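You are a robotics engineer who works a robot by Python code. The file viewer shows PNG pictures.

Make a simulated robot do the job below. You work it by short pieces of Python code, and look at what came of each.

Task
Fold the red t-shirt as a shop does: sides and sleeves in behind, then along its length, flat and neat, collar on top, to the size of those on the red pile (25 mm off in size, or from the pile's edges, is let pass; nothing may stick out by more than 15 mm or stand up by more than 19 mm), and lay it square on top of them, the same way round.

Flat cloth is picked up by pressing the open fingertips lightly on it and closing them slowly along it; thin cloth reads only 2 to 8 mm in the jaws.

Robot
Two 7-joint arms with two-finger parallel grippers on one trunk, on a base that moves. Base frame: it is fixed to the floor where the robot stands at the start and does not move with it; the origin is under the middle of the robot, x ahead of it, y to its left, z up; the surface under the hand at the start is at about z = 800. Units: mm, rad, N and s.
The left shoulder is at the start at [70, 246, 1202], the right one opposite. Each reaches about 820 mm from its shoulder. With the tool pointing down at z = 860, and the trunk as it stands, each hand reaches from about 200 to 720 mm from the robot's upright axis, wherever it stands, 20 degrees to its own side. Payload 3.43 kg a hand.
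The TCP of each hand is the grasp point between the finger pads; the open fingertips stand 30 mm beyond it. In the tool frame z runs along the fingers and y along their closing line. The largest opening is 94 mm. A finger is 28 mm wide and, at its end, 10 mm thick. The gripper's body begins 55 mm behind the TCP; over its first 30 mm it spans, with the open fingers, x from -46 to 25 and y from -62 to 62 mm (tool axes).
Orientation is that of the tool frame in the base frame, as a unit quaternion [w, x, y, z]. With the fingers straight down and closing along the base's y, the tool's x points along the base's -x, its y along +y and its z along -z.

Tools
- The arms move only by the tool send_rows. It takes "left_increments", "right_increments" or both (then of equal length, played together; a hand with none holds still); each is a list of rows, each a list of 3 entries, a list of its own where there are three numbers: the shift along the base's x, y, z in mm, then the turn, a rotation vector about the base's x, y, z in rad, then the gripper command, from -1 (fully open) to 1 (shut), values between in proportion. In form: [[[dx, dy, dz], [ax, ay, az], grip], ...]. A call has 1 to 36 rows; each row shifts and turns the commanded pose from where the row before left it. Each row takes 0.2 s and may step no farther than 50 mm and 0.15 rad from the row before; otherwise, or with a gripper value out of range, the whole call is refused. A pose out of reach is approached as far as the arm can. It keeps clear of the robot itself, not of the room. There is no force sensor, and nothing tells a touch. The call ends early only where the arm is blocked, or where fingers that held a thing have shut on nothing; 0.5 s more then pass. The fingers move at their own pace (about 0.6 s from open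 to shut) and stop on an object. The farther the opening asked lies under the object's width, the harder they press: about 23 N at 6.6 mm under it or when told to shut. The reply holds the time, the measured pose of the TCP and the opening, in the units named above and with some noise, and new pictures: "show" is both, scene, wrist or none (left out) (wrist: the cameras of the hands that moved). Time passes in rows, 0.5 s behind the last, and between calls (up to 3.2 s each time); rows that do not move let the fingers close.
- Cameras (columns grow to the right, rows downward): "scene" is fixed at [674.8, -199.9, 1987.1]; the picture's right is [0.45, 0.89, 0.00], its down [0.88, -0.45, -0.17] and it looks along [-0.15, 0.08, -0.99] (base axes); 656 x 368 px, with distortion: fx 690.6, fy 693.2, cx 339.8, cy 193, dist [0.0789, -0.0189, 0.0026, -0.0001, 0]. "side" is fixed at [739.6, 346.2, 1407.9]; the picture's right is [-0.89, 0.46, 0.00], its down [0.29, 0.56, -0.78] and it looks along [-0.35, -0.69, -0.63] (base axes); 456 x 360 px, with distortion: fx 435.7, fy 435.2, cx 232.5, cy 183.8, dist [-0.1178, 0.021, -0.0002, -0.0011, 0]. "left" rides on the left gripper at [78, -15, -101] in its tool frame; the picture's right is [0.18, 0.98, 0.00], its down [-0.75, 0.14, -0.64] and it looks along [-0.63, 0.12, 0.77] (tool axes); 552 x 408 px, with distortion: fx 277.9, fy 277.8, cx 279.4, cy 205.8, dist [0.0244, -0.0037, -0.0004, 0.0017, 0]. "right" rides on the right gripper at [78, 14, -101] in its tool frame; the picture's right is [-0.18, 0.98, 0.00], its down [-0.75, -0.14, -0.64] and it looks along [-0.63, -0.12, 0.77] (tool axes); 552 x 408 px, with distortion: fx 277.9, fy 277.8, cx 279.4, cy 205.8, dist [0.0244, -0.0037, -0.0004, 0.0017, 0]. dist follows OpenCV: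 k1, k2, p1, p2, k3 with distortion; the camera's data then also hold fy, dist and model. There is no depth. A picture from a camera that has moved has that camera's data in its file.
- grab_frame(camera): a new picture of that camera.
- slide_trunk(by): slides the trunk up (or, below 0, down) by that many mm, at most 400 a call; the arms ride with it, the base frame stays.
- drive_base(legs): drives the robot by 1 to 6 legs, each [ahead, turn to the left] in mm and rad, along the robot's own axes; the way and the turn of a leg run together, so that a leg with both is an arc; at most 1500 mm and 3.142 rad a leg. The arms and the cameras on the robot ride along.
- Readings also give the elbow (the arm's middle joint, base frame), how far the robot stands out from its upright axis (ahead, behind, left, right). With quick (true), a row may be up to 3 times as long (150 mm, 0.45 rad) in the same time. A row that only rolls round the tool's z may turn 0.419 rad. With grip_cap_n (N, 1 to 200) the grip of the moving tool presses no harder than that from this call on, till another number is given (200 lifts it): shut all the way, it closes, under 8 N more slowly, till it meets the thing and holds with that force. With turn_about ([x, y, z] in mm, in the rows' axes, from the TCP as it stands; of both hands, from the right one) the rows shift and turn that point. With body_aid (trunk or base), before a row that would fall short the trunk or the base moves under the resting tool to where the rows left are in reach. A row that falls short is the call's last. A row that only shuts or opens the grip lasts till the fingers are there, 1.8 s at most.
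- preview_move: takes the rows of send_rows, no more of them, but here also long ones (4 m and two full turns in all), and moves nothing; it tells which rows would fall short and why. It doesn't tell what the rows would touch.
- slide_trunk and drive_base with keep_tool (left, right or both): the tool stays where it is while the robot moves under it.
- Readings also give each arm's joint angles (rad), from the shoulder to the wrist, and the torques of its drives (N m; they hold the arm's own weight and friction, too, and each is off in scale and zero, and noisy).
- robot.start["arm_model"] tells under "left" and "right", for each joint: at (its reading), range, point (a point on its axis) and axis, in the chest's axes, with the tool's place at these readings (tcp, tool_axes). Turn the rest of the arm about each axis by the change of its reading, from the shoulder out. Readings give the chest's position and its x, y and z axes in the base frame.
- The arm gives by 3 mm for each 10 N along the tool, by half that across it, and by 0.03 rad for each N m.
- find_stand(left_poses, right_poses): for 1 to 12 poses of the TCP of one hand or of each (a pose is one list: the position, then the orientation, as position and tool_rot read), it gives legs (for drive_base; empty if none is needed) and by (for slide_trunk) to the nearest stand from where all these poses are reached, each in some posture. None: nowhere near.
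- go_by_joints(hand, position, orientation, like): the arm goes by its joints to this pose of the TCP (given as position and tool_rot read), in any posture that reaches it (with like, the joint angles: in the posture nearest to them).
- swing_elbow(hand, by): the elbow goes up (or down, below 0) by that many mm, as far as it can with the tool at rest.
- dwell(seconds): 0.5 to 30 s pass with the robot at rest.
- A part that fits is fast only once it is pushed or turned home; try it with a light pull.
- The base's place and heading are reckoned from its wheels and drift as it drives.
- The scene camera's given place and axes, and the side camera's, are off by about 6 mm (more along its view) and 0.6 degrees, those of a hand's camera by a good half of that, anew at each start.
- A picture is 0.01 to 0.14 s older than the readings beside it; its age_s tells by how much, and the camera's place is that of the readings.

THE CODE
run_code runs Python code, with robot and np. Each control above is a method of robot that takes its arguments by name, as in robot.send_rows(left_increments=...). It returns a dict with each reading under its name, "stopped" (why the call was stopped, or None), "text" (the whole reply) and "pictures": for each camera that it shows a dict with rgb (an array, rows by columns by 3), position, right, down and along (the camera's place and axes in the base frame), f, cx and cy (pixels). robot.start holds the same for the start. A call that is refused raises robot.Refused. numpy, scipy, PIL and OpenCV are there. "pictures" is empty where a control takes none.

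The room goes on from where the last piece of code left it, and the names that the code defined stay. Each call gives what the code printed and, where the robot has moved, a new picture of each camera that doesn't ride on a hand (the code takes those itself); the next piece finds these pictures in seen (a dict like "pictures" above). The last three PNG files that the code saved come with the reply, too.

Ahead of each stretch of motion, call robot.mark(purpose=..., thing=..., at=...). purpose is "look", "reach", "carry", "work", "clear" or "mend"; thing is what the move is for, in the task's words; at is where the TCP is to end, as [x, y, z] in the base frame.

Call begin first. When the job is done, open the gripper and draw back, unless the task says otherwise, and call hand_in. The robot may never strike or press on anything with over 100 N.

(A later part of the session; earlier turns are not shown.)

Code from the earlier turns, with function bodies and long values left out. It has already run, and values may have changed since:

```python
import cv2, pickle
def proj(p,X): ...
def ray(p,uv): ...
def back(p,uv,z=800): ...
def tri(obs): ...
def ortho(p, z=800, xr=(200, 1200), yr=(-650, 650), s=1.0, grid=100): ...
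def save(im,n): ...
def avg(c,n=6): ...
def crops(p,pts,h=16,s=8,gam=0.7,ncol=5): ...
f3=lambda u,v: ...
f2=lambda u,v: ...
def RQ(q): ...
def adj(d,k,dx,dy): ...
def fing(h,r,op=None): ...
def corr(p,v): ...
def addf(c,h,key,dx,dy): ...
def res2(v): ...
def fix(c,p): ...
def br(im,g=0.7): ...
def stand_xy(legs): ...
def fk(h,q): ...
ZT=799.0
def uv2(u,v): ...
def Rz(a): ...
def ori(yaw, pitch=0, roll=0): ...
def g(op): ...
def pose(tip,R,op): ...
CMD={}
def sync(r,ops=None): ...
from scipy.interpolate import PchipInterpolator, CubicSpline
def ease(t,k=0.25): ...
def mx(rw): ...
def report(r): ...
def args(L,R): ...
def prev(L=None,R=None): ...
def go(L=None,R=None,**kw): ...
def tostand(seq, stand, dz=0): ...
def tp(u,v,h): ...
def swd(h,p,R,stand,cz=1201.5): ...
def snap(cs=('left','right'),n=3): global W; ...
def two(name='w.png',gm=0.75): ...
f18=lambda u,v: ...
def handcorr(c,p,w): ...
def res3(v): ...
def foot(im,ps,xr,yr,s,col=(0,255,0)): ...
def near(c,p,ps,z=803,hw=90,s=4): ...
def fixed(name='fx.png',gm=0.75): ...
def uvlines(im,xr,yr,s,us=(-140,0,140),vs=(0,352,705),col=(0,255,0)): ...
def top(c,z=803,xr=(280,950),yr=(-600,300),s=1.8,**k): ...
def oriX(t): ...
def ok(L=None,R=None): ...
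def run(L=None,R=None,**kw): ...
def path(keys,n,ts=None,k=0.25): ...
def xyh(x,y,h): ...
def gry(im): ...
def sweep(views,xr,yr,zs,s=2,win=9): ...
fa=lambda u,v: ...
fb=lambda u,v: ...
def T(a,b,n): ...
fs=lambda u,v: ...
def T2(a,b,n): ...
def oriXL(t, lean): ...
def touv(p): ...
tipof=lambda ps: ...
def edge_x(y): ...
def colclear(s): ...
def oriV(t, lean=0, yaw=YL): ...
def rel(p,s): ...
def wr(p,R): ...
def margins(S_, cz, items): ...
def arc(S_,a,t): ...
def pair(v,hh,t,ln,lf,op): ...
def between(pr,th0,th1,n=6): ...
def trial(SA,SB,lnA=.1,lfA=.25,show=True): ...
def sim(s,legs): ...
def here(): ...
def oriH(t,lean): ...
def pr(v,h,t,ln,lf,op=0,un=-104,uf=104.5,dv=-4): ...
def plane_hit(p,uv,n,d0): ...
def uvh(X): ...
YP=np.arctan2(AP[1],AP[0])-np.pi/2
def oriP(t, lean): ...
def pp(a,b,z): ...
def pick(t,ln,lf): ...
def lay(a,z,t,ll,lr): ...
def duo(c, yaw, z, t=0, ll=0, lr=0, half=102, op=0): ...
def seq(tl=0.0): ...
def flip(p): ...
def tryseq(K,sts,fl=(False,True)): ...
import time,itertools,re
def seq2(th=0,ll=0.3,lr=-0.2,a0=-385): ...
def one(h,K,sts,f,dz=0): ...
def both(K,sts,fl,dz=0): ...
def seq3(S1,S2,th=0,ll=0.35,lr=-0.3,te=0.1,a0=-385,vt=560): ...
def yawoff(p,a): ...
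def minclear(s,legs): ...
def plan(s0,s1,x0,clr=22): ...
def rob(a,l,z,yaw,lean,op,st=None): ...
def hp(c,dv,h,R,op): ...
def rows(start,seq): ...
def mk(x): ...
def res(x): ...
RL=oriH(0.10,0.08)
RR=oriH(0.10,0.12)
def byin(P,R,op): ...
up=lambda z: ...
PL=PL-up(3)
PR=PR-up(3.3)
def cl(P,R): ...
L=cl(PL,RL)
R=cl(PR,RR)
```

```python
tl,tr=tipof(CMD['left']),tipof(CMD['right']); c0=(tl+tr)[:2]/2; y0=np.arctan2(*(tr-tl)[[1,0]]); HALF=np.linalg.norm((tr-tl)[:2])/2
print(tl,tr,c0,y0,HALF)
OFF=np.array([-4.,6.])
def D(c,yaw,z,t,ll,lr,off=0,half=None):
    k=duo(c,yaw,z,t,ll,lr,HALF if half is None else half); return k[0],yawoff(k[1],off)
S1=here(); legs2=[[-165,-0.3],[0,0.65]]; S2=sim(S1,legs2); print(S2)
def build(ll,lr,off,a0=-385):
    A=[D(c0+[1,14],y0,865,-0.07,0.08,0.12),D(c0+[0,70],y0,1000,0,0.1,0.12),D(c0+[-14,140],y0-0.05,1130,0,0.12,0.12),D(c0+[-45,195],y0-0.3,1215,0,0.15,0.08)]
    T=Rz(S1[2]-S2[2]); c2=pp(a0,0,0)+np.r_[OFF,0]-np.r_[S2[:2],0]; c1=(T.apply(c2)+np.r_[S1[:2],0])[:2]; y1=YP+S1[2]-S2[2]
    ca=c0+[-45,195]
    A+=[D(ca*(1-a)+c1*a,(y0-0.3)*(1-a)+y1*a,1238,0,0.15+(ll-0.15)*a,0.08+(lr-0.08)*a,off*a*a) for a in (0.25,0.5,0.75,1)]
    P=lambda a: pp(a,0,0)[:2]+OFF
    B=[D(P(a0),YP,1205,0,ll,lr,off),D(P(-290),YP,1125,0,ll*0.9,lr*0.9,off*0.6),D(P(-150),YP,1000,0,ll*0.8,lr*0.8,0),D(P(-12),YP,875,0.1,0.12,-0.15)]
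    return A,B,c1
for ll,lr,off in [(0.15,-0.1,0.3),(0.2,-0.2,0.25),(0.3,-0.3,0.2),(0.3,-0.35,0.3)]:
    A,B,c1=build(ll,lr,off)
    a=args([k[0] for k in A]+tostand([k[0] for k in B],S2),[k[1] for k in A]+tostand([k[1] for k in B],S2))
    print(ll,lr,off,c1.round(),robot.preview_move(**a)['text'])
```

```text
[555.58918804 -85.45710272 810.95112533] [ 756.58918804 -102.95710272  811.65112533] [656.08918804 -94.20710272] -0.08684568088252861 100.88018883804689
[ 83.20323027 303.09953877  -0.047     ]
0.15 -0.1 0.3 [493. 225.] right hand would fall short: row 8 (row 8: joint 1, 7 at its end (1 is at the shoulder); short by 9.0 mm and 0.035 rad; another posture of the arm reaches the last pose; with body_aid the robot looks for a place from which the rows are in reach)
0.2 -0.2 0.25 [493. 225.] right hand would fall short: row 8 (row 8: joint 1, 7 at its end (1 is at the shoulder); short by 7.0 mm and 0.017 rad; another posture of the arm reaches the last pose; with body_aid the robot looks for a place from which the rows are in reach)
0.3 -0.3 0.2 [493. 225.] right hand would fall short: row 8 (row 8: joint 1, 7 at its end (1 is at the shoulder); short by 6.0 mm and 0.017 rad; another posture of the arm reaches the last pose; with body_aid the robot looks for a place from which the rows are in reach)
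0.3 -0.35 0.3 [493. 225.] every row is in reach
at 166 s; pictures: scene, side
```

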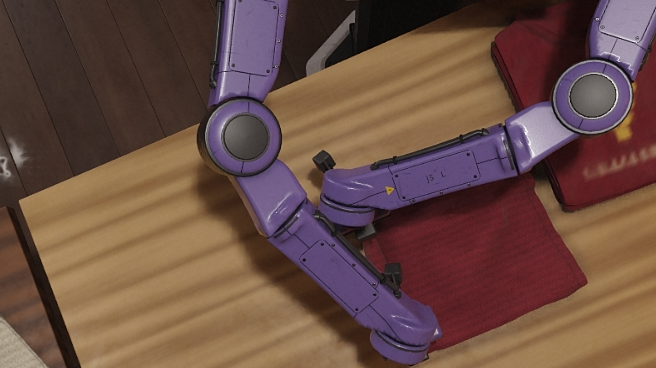

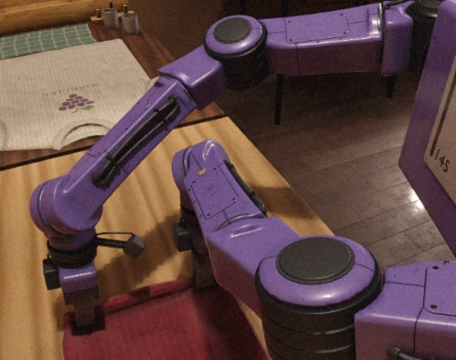

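```python
A,B,c1=build(0.2,-0.2,0.3)
L=path([CMD['left']]+[k[0] for k in A[:3]],14,ts=[0,0.2,0.6,1]); R=path([CMD['right']]+[k[1] for k in A[:3]],14,ts=[0,0.2,0.6,1])
robot.mark(purpose='carry',thing='red t-shirt',at=[float(x) for x in np.round(L[-1][0])])
r=run(L,R)
snap(('left','right','side','scene'),4); two('w.png',0.55)
save(cv2.resize(br(W['side']['rgb'],0.55),None,fx=3.3,fy=3.3,interpolation=cv2.INTER_CUBIC),'side.png')
save(cv2.resize(br(W['scene']['rgb'][60:368,280:656],0.55),None,fx=4,fy=4,interpolation=cv2.INTER_CUBIC),'scene.png')
```

```text
t 169.1 stopped None base [224.6, 216.8, -0.397] chest [224.6, 217.6, 1200.5]
left [538.2, 60.1, 1159.3] err [-0.4  0.1 -0.5] roterr [ 0.004 -0.001  0.003] open 8.2 q [2.007, 0.298, 1.641, 1.925, -0.548, -2.025, 2.578] tau [11.1, 2.38, 8.03, -3.65, 0.04, -0.15, 0.06] elb [643.0, 372.0, 1323.0]
right [738.0, 33.3, 1159.2] err [-0.5  0.8 -0.6] roterr [ 0.    -0.     0.003] open 7.3 q [2.056, 0.126, 1.326, 1.22, -0.579, -1.806, 1.347] tau [16.89, 2.2, 6.74, -4.3, 0.02, -0.07, 0.07] elb [432.0, -143.0, 1330.0]
at 170 s; pictures: scene, side, w.png, side.png, scene.png
```

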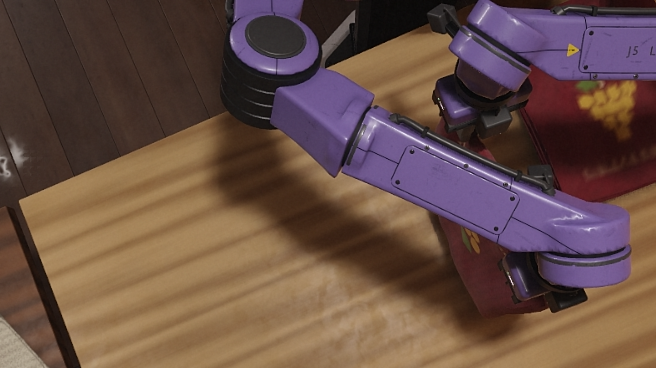

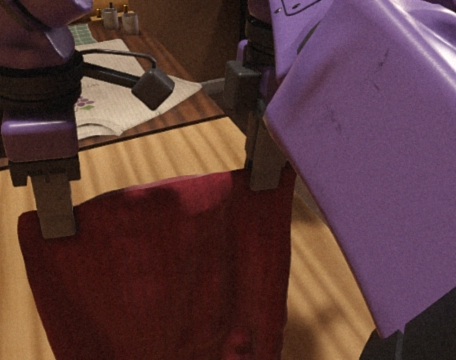

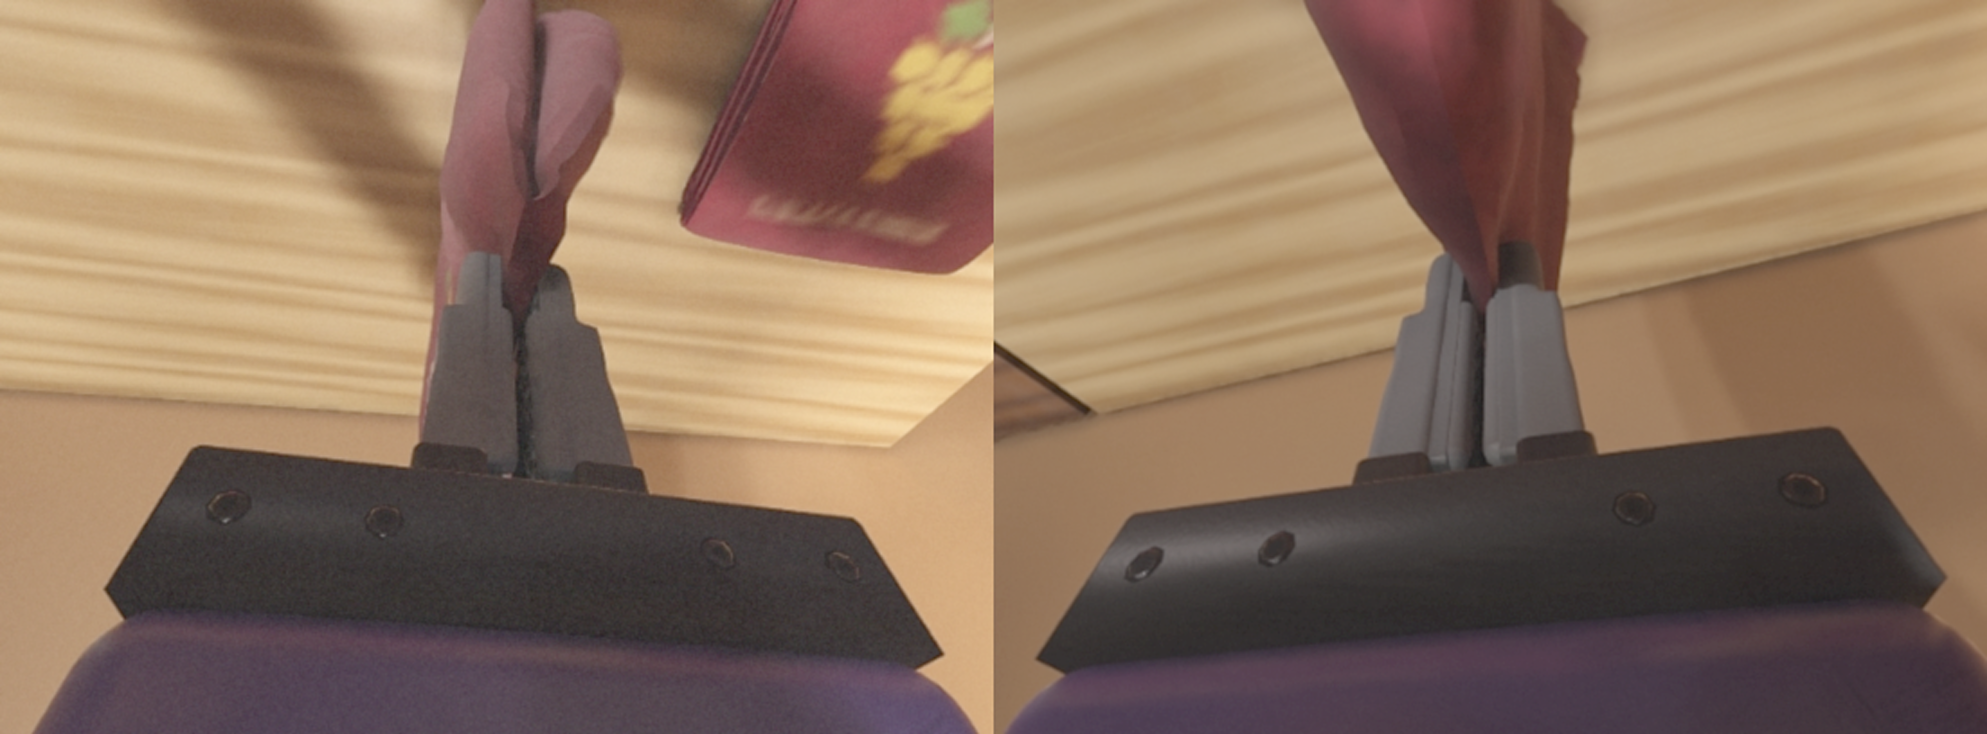

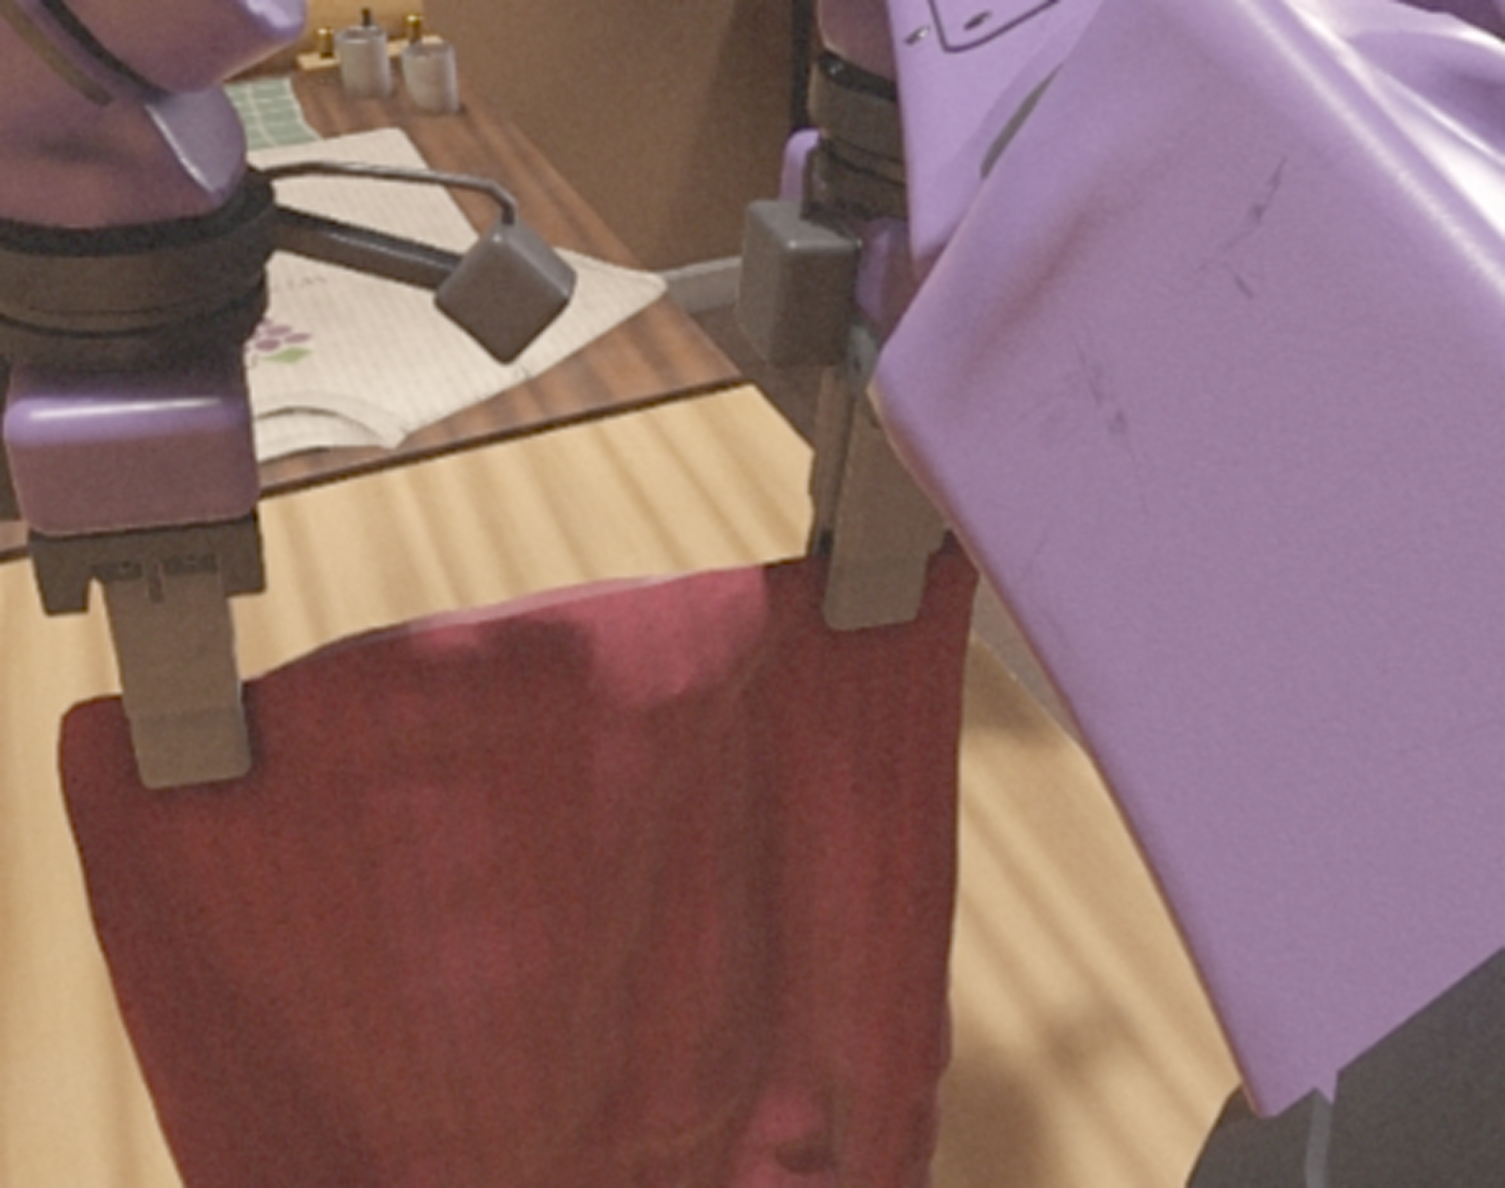

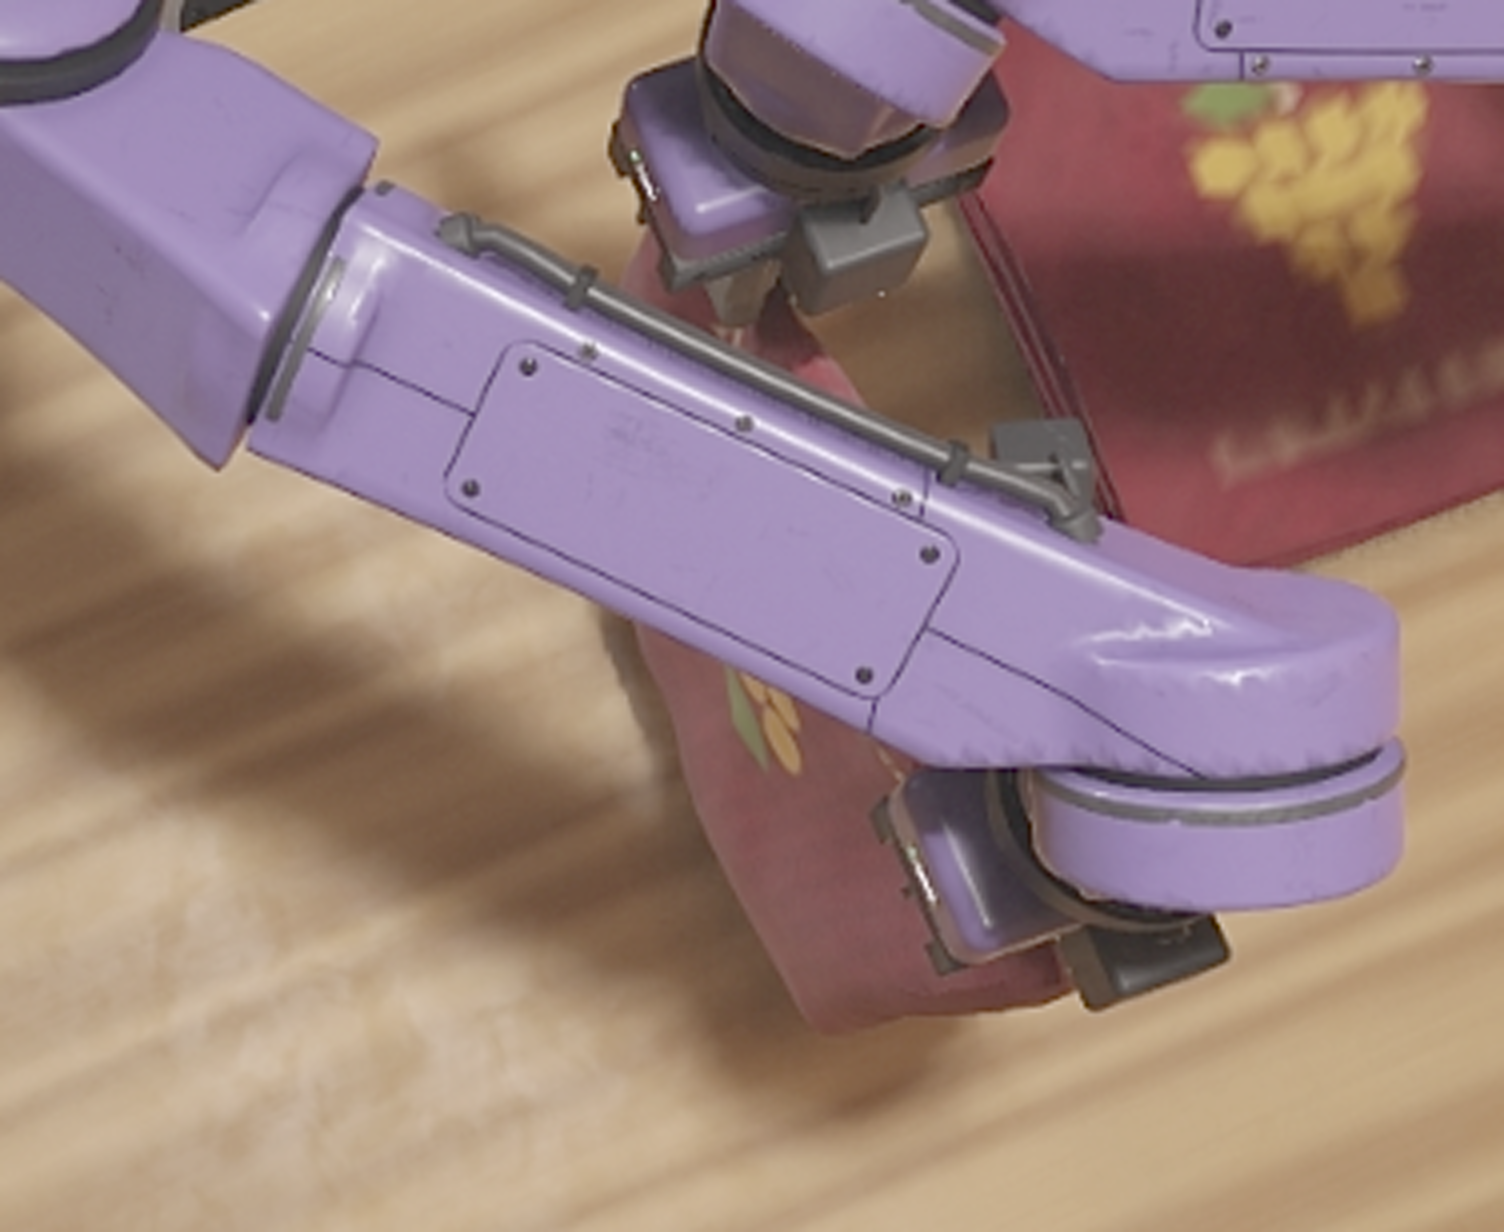

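```python
A,B,c1=build(0.2,-0.2,0.3,a0=-345)
ks=A[3:]; ts=[0,0.2,0.4,0.6,0.8,1]
L=path([CMD['left']]+[k[0] for k in ks],22,ts=ts,k=0.18); R=path([CMD['right']]+[k[1] for k in ks],22,ts=ts,k=0.18)
prev(L,R)
for l_,r_ in zip(L,R):
    a,b=tipof(l_),tipof(r_); print(np.round((a+b)/2),round(np.linalg.norm(a-b),1),end=' | ')
```

```text
{'left_increments': (np.float64(31.4), np.float64(0.121)), 'right_increments': (np.float64(26.3), np.float64(0.118))} every row is in reach
[ 641.   48. 1134.] 202.1 | [ 637.   55. 1146.] 202.9 | [ 631.   67. 1165.] 204.0 | [ 623.   81. 1188.] 204.6 | [ 615.   94. 1207.] 203.4 | [ 609.  105. 1219.] 200.7 | [ 603.  112. 1228.] 199.7 | [ 598.  119. 1235.] 200.4 | [ 592.  126. 1238.] 201.6 | [ 586.  134. 1238.] 201.8 | [ 580.  141. 1238.] 201.3 | [ 574.  149. 1238.] 201.2 | [ 569.  155. 1238.] 201.9 | [ 563.  163. 1238.] 202.2 | [ 557.  170. 1238.] 202.0 | [ 552.  178. 1238.] 201.8 | [ 546.  185. 1238.] 201.7 | [ 540.  192. 1238.] 201.6 | [ 535.  199. 1238.] 201.6 | [ 531.  204. 1238.] 201.6 | [ 529.  206. 1238.] 201.7 | [ 529.  207. 1238.] 201.8 |
at 172 s; pictures: scene, side
```

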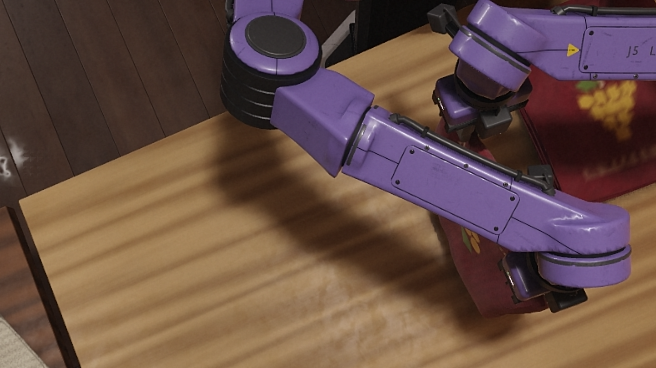

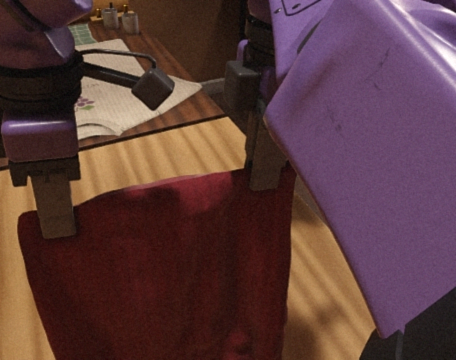

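```python
def dpath(keys,n,ts=None,k=0.2):
    ts=np.linspace(0,1,len(keys)) if ts is None else np.array(ts,float)
    Bq=PchipInterpolator(ts,np.array(keys,float))(np.clip(ease(np.arange(1,n+1)/n,k),0,1))
    ks=[D(b[:2],*b[2:]) for b in Bq]; return [q[0] for q in ks],[q[1] for q in ks]
Q0=[*(c0+[-14,140]),y0-0.05,1130,0,0.12,0.12,0]
y1=YP+S1[2]-S2[2]
Q1=[*(c0+[-45,190]),y0-0.28,1212,0,0.14,0.09,0]
Q2=[*((c0+[-45,190])*0.55+c1*0.45),(y0-0.28)*0.55+y1*0.45,1238,0,0.17,-0.04,0.06]
Q3=[*c1,y1,1238,0,0.2,-0.2,0.3]
L,R=dpath([Q0,Q1,Q2,Q3],22,ts=[0,0.24,0.58,1],k=0.18)
robot.mark(purpose='carry',thing='red t-shirt',at=[float(x) for x in np.round(L[-1][0])])
r=run(L,R)
snap(('left','right','side','scene'),3); two('w.png',0.55)
save(cv2.resize(br(W['side']['rgb'],0.55),None,fx=3.3,fy=3.3,interpolation=cv2.INTER_CUBIC),'side.png')
save(cv2.resize(br(W['scene']['rgb'][0:308,280:656],0.55),None,fx=4,fy=4,interpolation=cv2.INTER_CUBIC),'scene.png')
```

```text
t 177.0 stopped None base [224.6, 216.8, -0.397] chest [224.4, 217.7, 1200.5]
left [575.6, 303.2, 1267.8] err [-0.7  0.3  0.4] roterr [-0.002 -0.001  0.004] open 7.6 q [1.983, 1.197, 2.039, 2.201, 0.197, -2.496, 0.625] tau [7.73, -1.81, 5.02, -4.27, 0.05, 0.0, 0.0] elb [588.0, 615.0, 1265.0]
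right [482.6, 111.7, 1266.4] err [ 0.1  0.6 -1. ] roterr [-0.004  0.005  0.006] open 6.9 q [2.896, 0.421, 1.126, 1.974, 0.171, -1.548, 2.946] tau [6.03, 3.3, 3.43, -8.03, 0.14, -0.01, 0.16] elb [231.0, -154.0, 1464.0]
at 178 s; pictures: scene, side, w.png, side.png, scene.png
```

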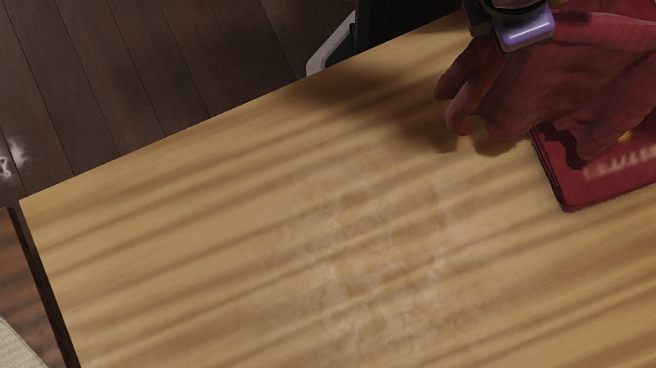

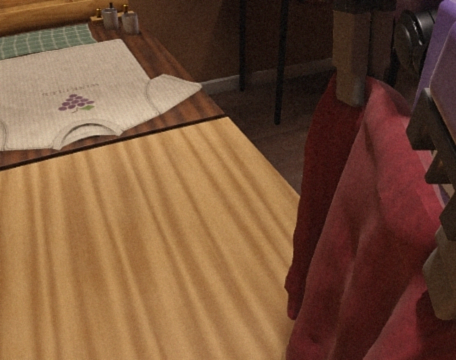

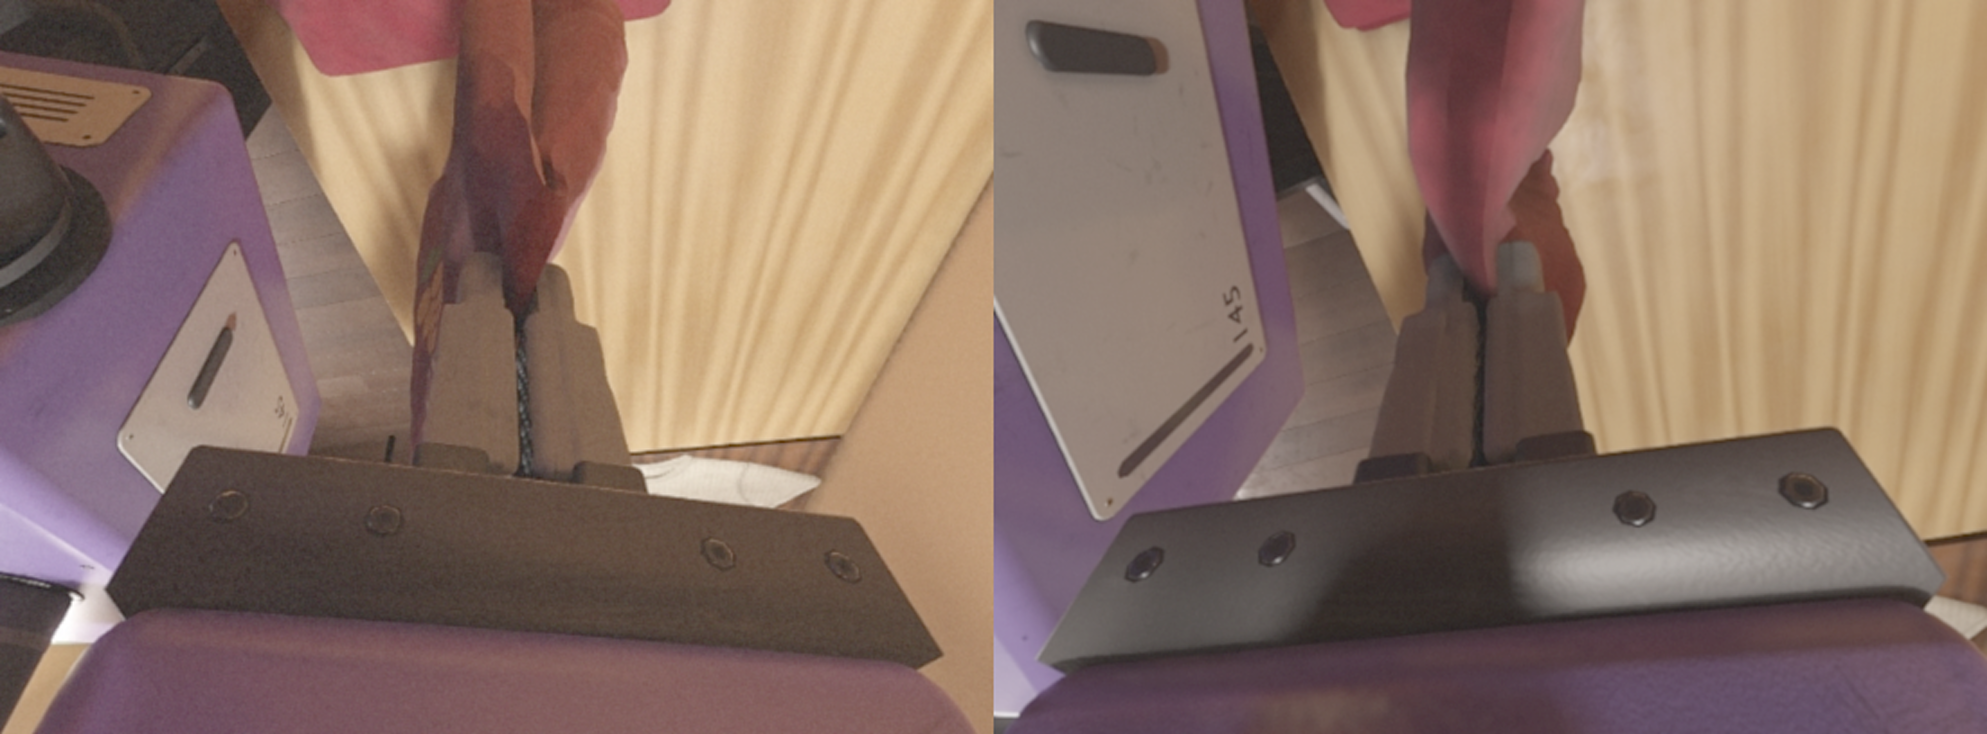

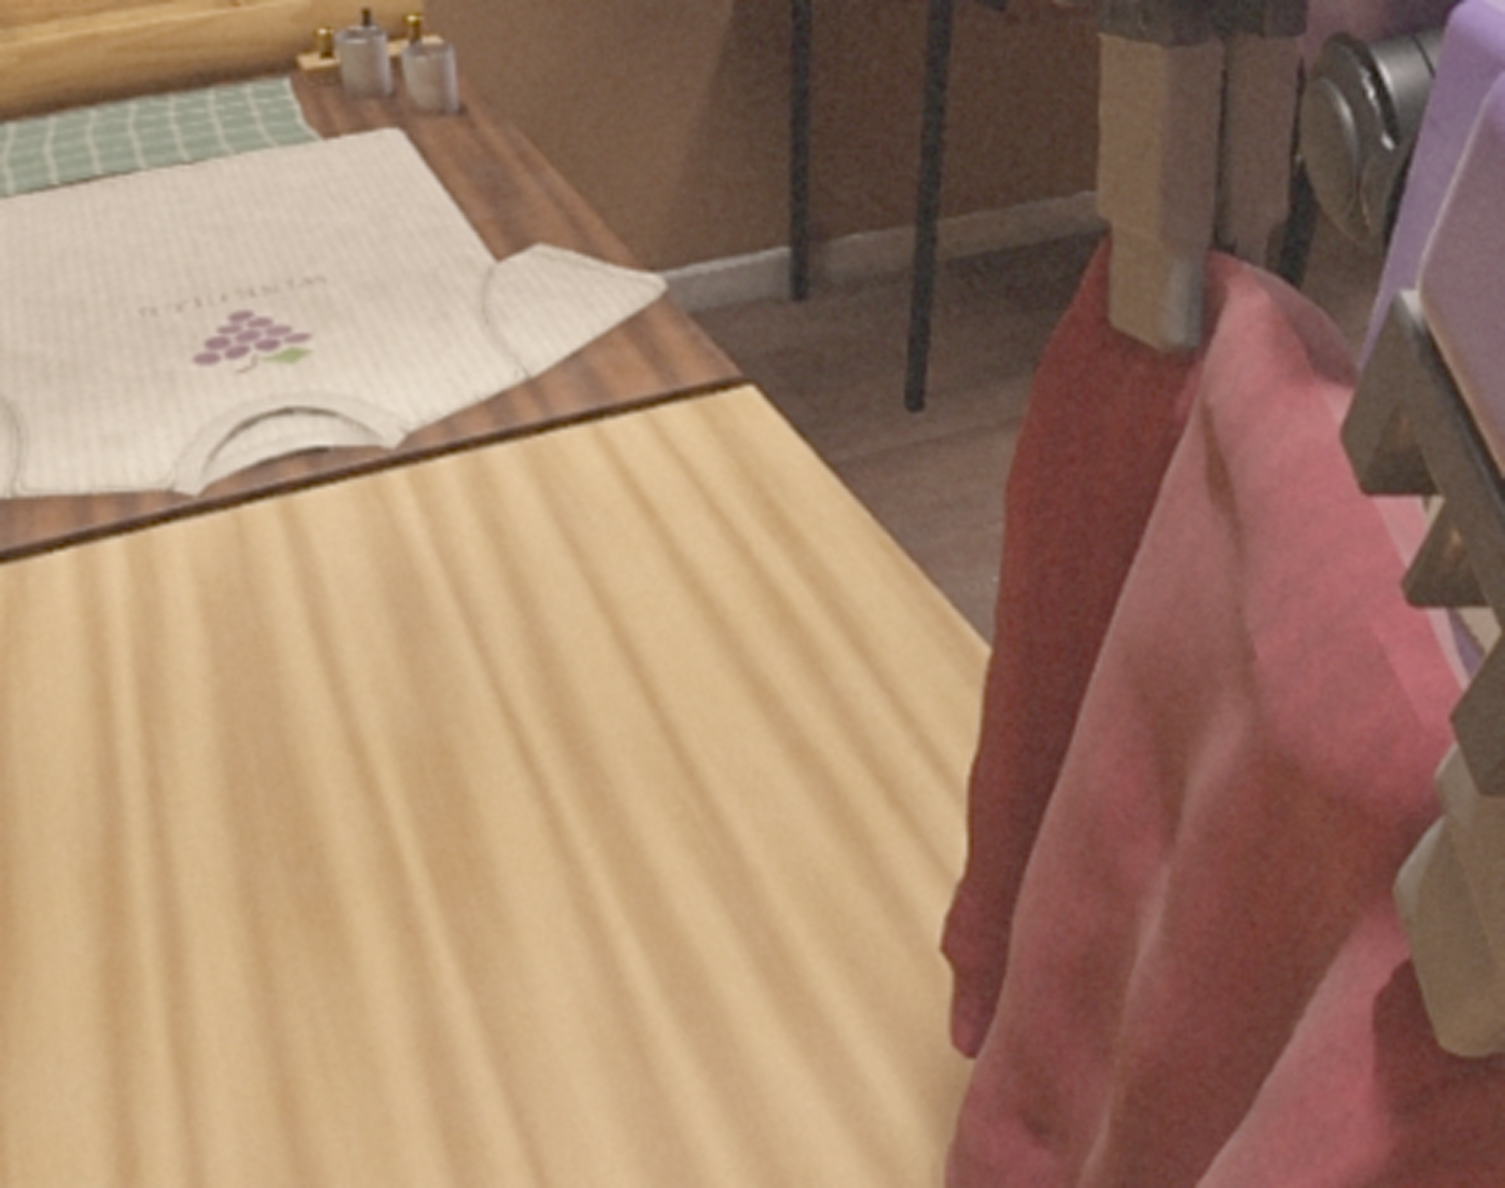

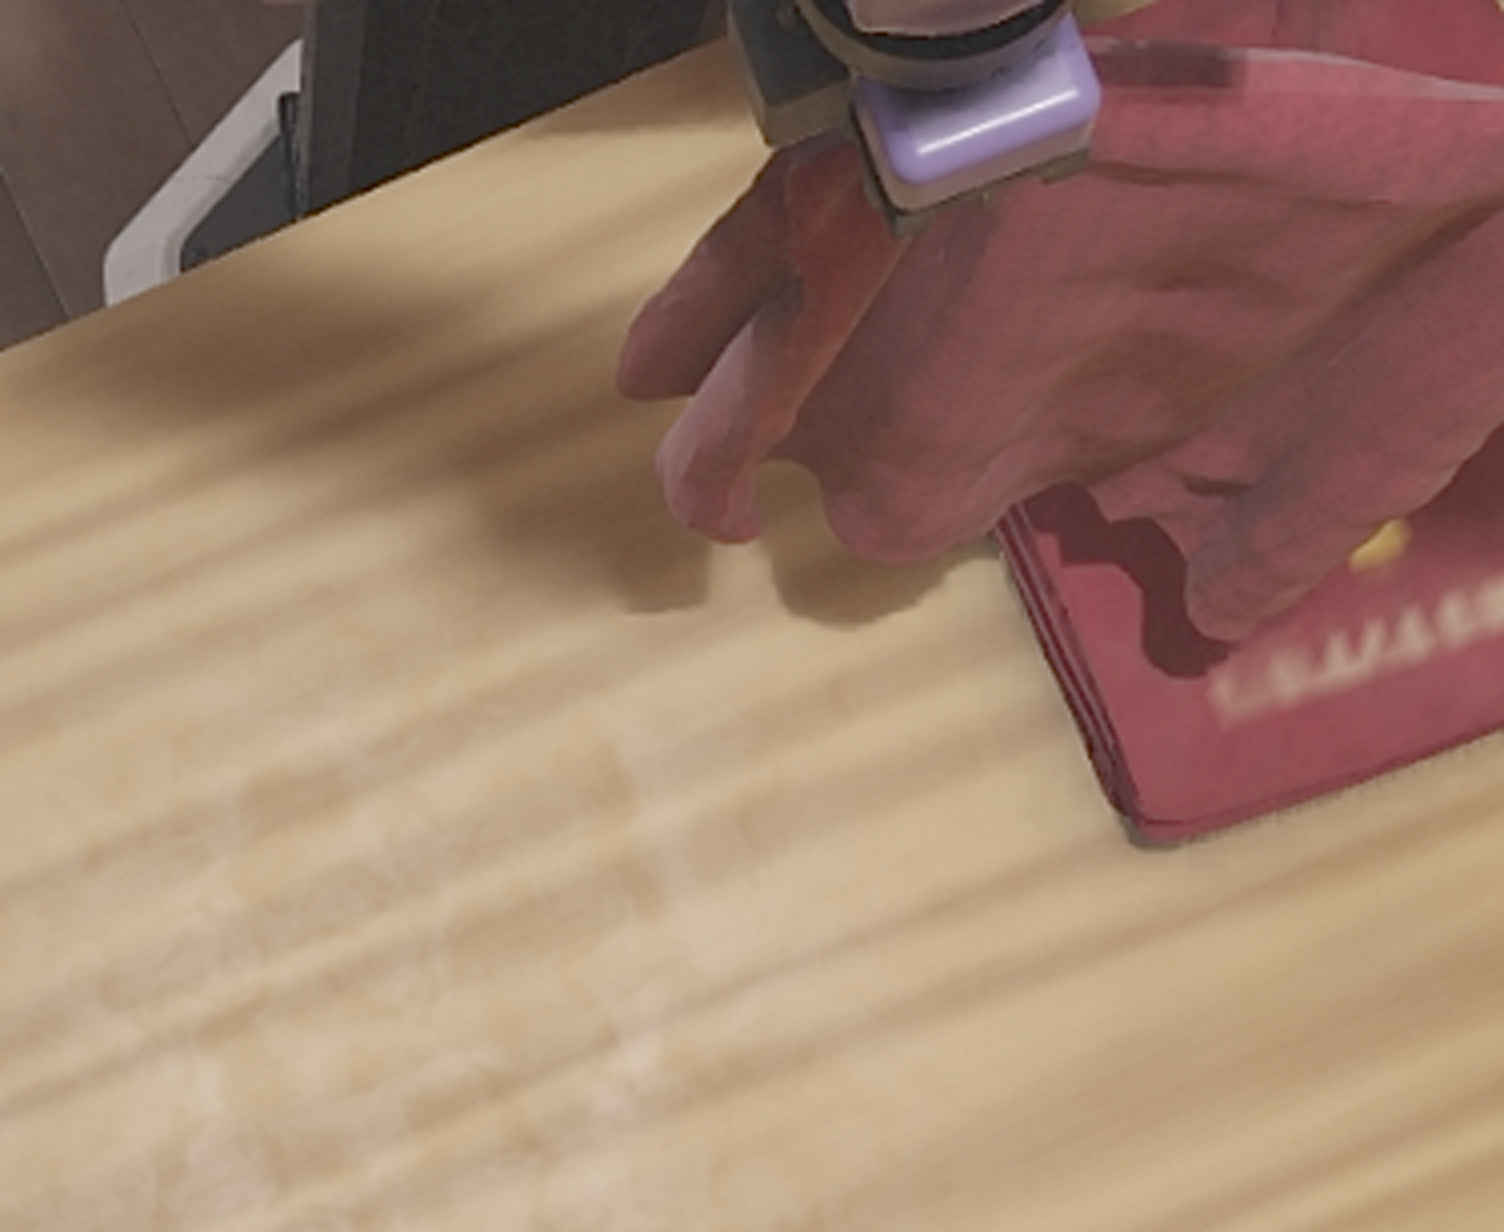

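```python
P=lambda a,b=0: pp(a,b,0)[:2]+OFF
def short(t):
    t=t.replace('; with body_aid the robot looks for a place from which the rows are in reach','').replace(' (1 is at the shoulder)','').replace(' hand would fall short','').replace('\n',' | ')
    return re.sub(r'; (another|the last pose|no clear)[^)]*','',t)
def tst(S,ll=0.08,lr=0.12,a0=-385,dz=0,t=0,end=True):
    K=[D(P(a0+40),YP,1235,t,ll,lr),D(P(a0),YP,1215,t,ll,lr),D(P(-290),YP,1125,t*0.5,ll,lr),D(P(-150),YP,1000,0,ll,lr*0.5)]+([D(P(-15),YP,878,0.0,0.12,-0.1)] if end else [])
    a=args(tostand([k[0] for k in K],S,dz),tostand([k[1] for k in K],S,dz))
    return [round(swd(h,*K[-1][i][:2],S)) for i,h in enumerate(('left','right'))],short(robot.preview_move(**a)['text'])
for S in [(80,400,-0.2),(80,450,-0.3),(90,500,-0.45),(60,450,-0.25),(40,400,-0.15),(0,380,-0.15),(20,430,-0.35),(-20,350,-0.2),(110,520,-0.4)]:
    print(S,*tst(S))
```

```text
(80, 400, -0.2) [547, 604] right: row 1, 2, 3 (row 1: joint 1, 7 at its end; short by 25.0 mm and 0.209 rad)
(80, 450, -0.3) [537, 624] right: row 1, 2 (row 1: joint 1, 7 at its end; short by 7.0 mm and 0.035 rad)
(90, 500, -0.45) [510, 650] right: row 5 (row 5: the arm is stretched; short by 27.0 mm and 0.017 rad)
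(60, 450, -0.25) [568, 631] right: row 2, 5 (row 2: joint 1, 7 at its end; short by 46.0 mm and 0.0 rad)
(40, 400, -0.15) [597, 630] right: row 1, 2, 3, 5 (row 1: joint 1, 7 at its end; short by 30.0 mm and 0.157 rad)
(0, 380, -0.15) [631, 673] left: row 5 (row 5: the arm is stretched; short by 5.0 mm and 0.0 rad) | right: row 2, 5 (row 2: joint 1, 7 at its end; short by 19.0 mm and 0.0 rad)
(20, 430, -0.35) [575, 697] right: row 5 (row 5: joint 2 at its end; short by 92.0 mm and 0.07 rad)
(-20, 350, -0.2) [633, 710] left: row 5 (row 5: the arm is stretched; short by 7.0 mm and 0.0 rad) | right: row 5 (row 5: joint 2 at its end; short by 119.0 mm and 0.105 rad)
(110, 520, -0.4) [513, 618] right: row 2 (row 2: joint 1, 7 at its end; short by 19.0 mm and 0.0 rad)
at 180 s; pictures: scene, side
```

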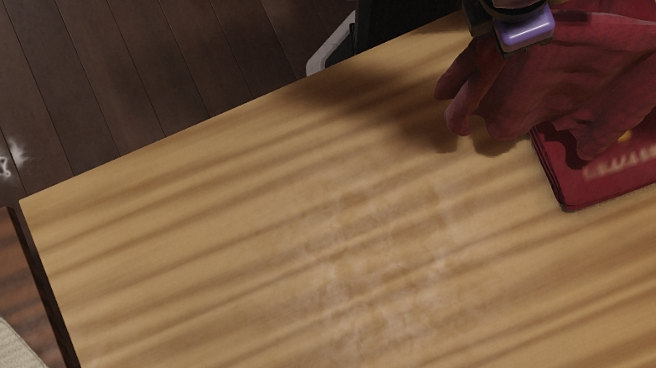

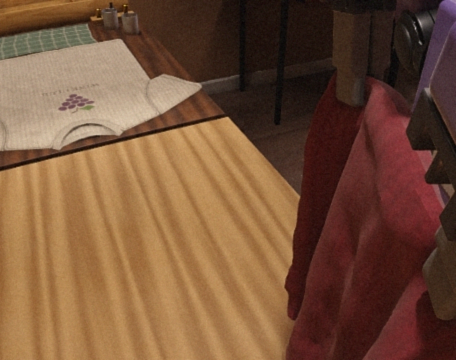

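```python
def tst2(S,ll=0.05,lr=0.15,a0=-385,dz=0,t=0):
    K=[D(P(a0+70),YP,1235,t,ll,lr),D(P(a0+35),YP,1232,t,ll,lr),D(P(a0),YP,1215,t,ll,lr),D(P(a0+30),YP,1185,t,ll,lr),D(P(-290),YP,1125,t*0.5,ll,lr),D(P(-190),YP,1030,0,ll,lr)]
    a=args(tostand([k[0] for k in K],S,dz),tostand([k[1] for k in K],S,dz))
    return short(robot.preview_move(**a)['text'])
for S in [(50,430,-0.35),(40,400,-0.35),(30,380,-0.3),(60,420,-0.42),(20,370,-0.35),(50,380,-0.45)]:
    for dz,t in ((0,0),(0,0.15),(50,0)): print(S,dz,t,tst2(S,dz=dz,t=t))
```

```text
(50, 430, -0.35) 0 0 every row is in reach
(50, 430, -0.35) 0 0.15 every row is in reach
(50, 430, -0.35) 50 0 every row is in reach
(40, 400, -0.35) 0 0 every row is in reach
(40, 400, -0.35) 0 0.15 every row is in reach
(40, 400, -0.35) 50 0 every row is in reach
(30, 380, -0.3) 0 0 every row is in reach
(30, 380, -0.3) 0 0.15 every row is in reach
(30, 380, -0.3) 50 0 every row is in reach
(60, 420, -0.42) 0 0 every row is in reach
(60, 420, -0.42) 0 0.15 every row is in reach
(60, 420, -0.42) 50 0 left: row 3, 4, 5 (row 3: joint 4 at its end; short by 11.0 mm and 0.0 rad)
(20, 370, -0.35) 0 0 every row is in reach
(20, 370, -0.35) 0 0.15 every row is in reach
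(20, 370, -0.35) 50 0 every row is in reach
(50, 380, -0.45) 0 0 every row is in reach
(50, 380, -0.45) 0 0.15 every row is in reach
(50, 380, -0.45) 50 0 left: row 3, 4, 5, 6 (row 3: joint 4 at its end; short by 25.0 mm and 0.0 rad)
at 180 s; pictures: scene, side
```

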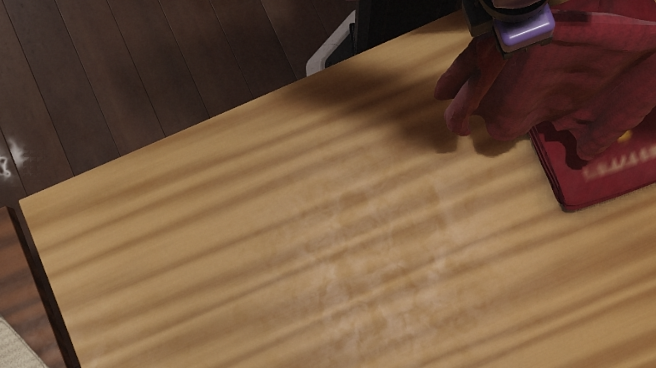

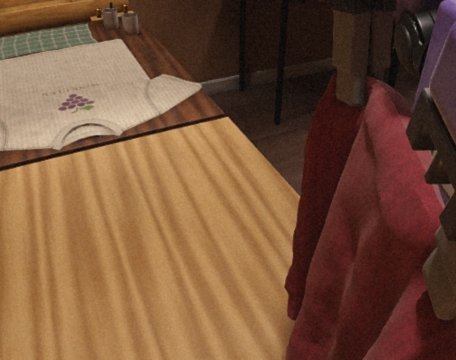

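```python
S2=np.array([40,385,-0.33])
T=Rz(S1[2]-S2[2]); cc=(T.apply(np.r_[P(-335)-S2[:2],0])+np.r_[S1[:2],0])[:2]; yy=YP+S1[2]-S2[2]
Q4=[*cc,yy,1236,0,0.04,0.16,0]; print(Q4)
L,R=dpath([Q3,Q4],7,k=0.3)
robot.mark(purpose='carry',thing='red t-shirt',at=[float(x) for x in np.round(L[-1][0])])
r=run(L,R)
snap(('left','right','side','scene'),3); two('w.png',0.55)
save(cv2.resize(br(W['side']['rgb'],0.55),None,fx=3.3,fy=3.3,interpolation=cv2.INTER_CUBIC),'side.png')
save(cv2.resize(br(W['scene']['rgb'][0:308,280:656],0.55),None,fx=4,fy=4,interpolation=cv2.INTER_CUBIC),'scene.png')
```

```text
[np.float64(566.7667204901617), np.float64(206.43976060919164), np.float64(-1.7509924540931223), 1236, 0, 0.04, 0.16, 0]
t 182.4 stopped None base [224.6, 216.8, -0.397] chest [224.4, 217.9, 1200.5]
left [585.2, 307.5, 1266.4] err [0.1 0.6 0.4] roterr [ 0.     0.002 -0.001] open 7.6 q [2.189, 1.145, 1.813, 2.183, 0.267, -2.637, 0.99] tau [7.27, -3.15, 5.43, -4.38, 0.04, 0.0, 0.03] elb [586.0, 607.0, 1291.0]
right [549.6, 112.9, 1264.9] err [ 0.1  1.  -0.7] roterr [-0.     0.002  0.004] open 6.9 q [2.864, 0.037, 1.04, 1.616, 0.227, -1.866, 3.018] tau [7.48, 6.71, 1.72, -7.75, -0.01, -0.23, 0.19] elb [287.0, -59.0, 1476.0]
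at 183 s; pictures: scene, side, w.png, side.png, scene.png
```

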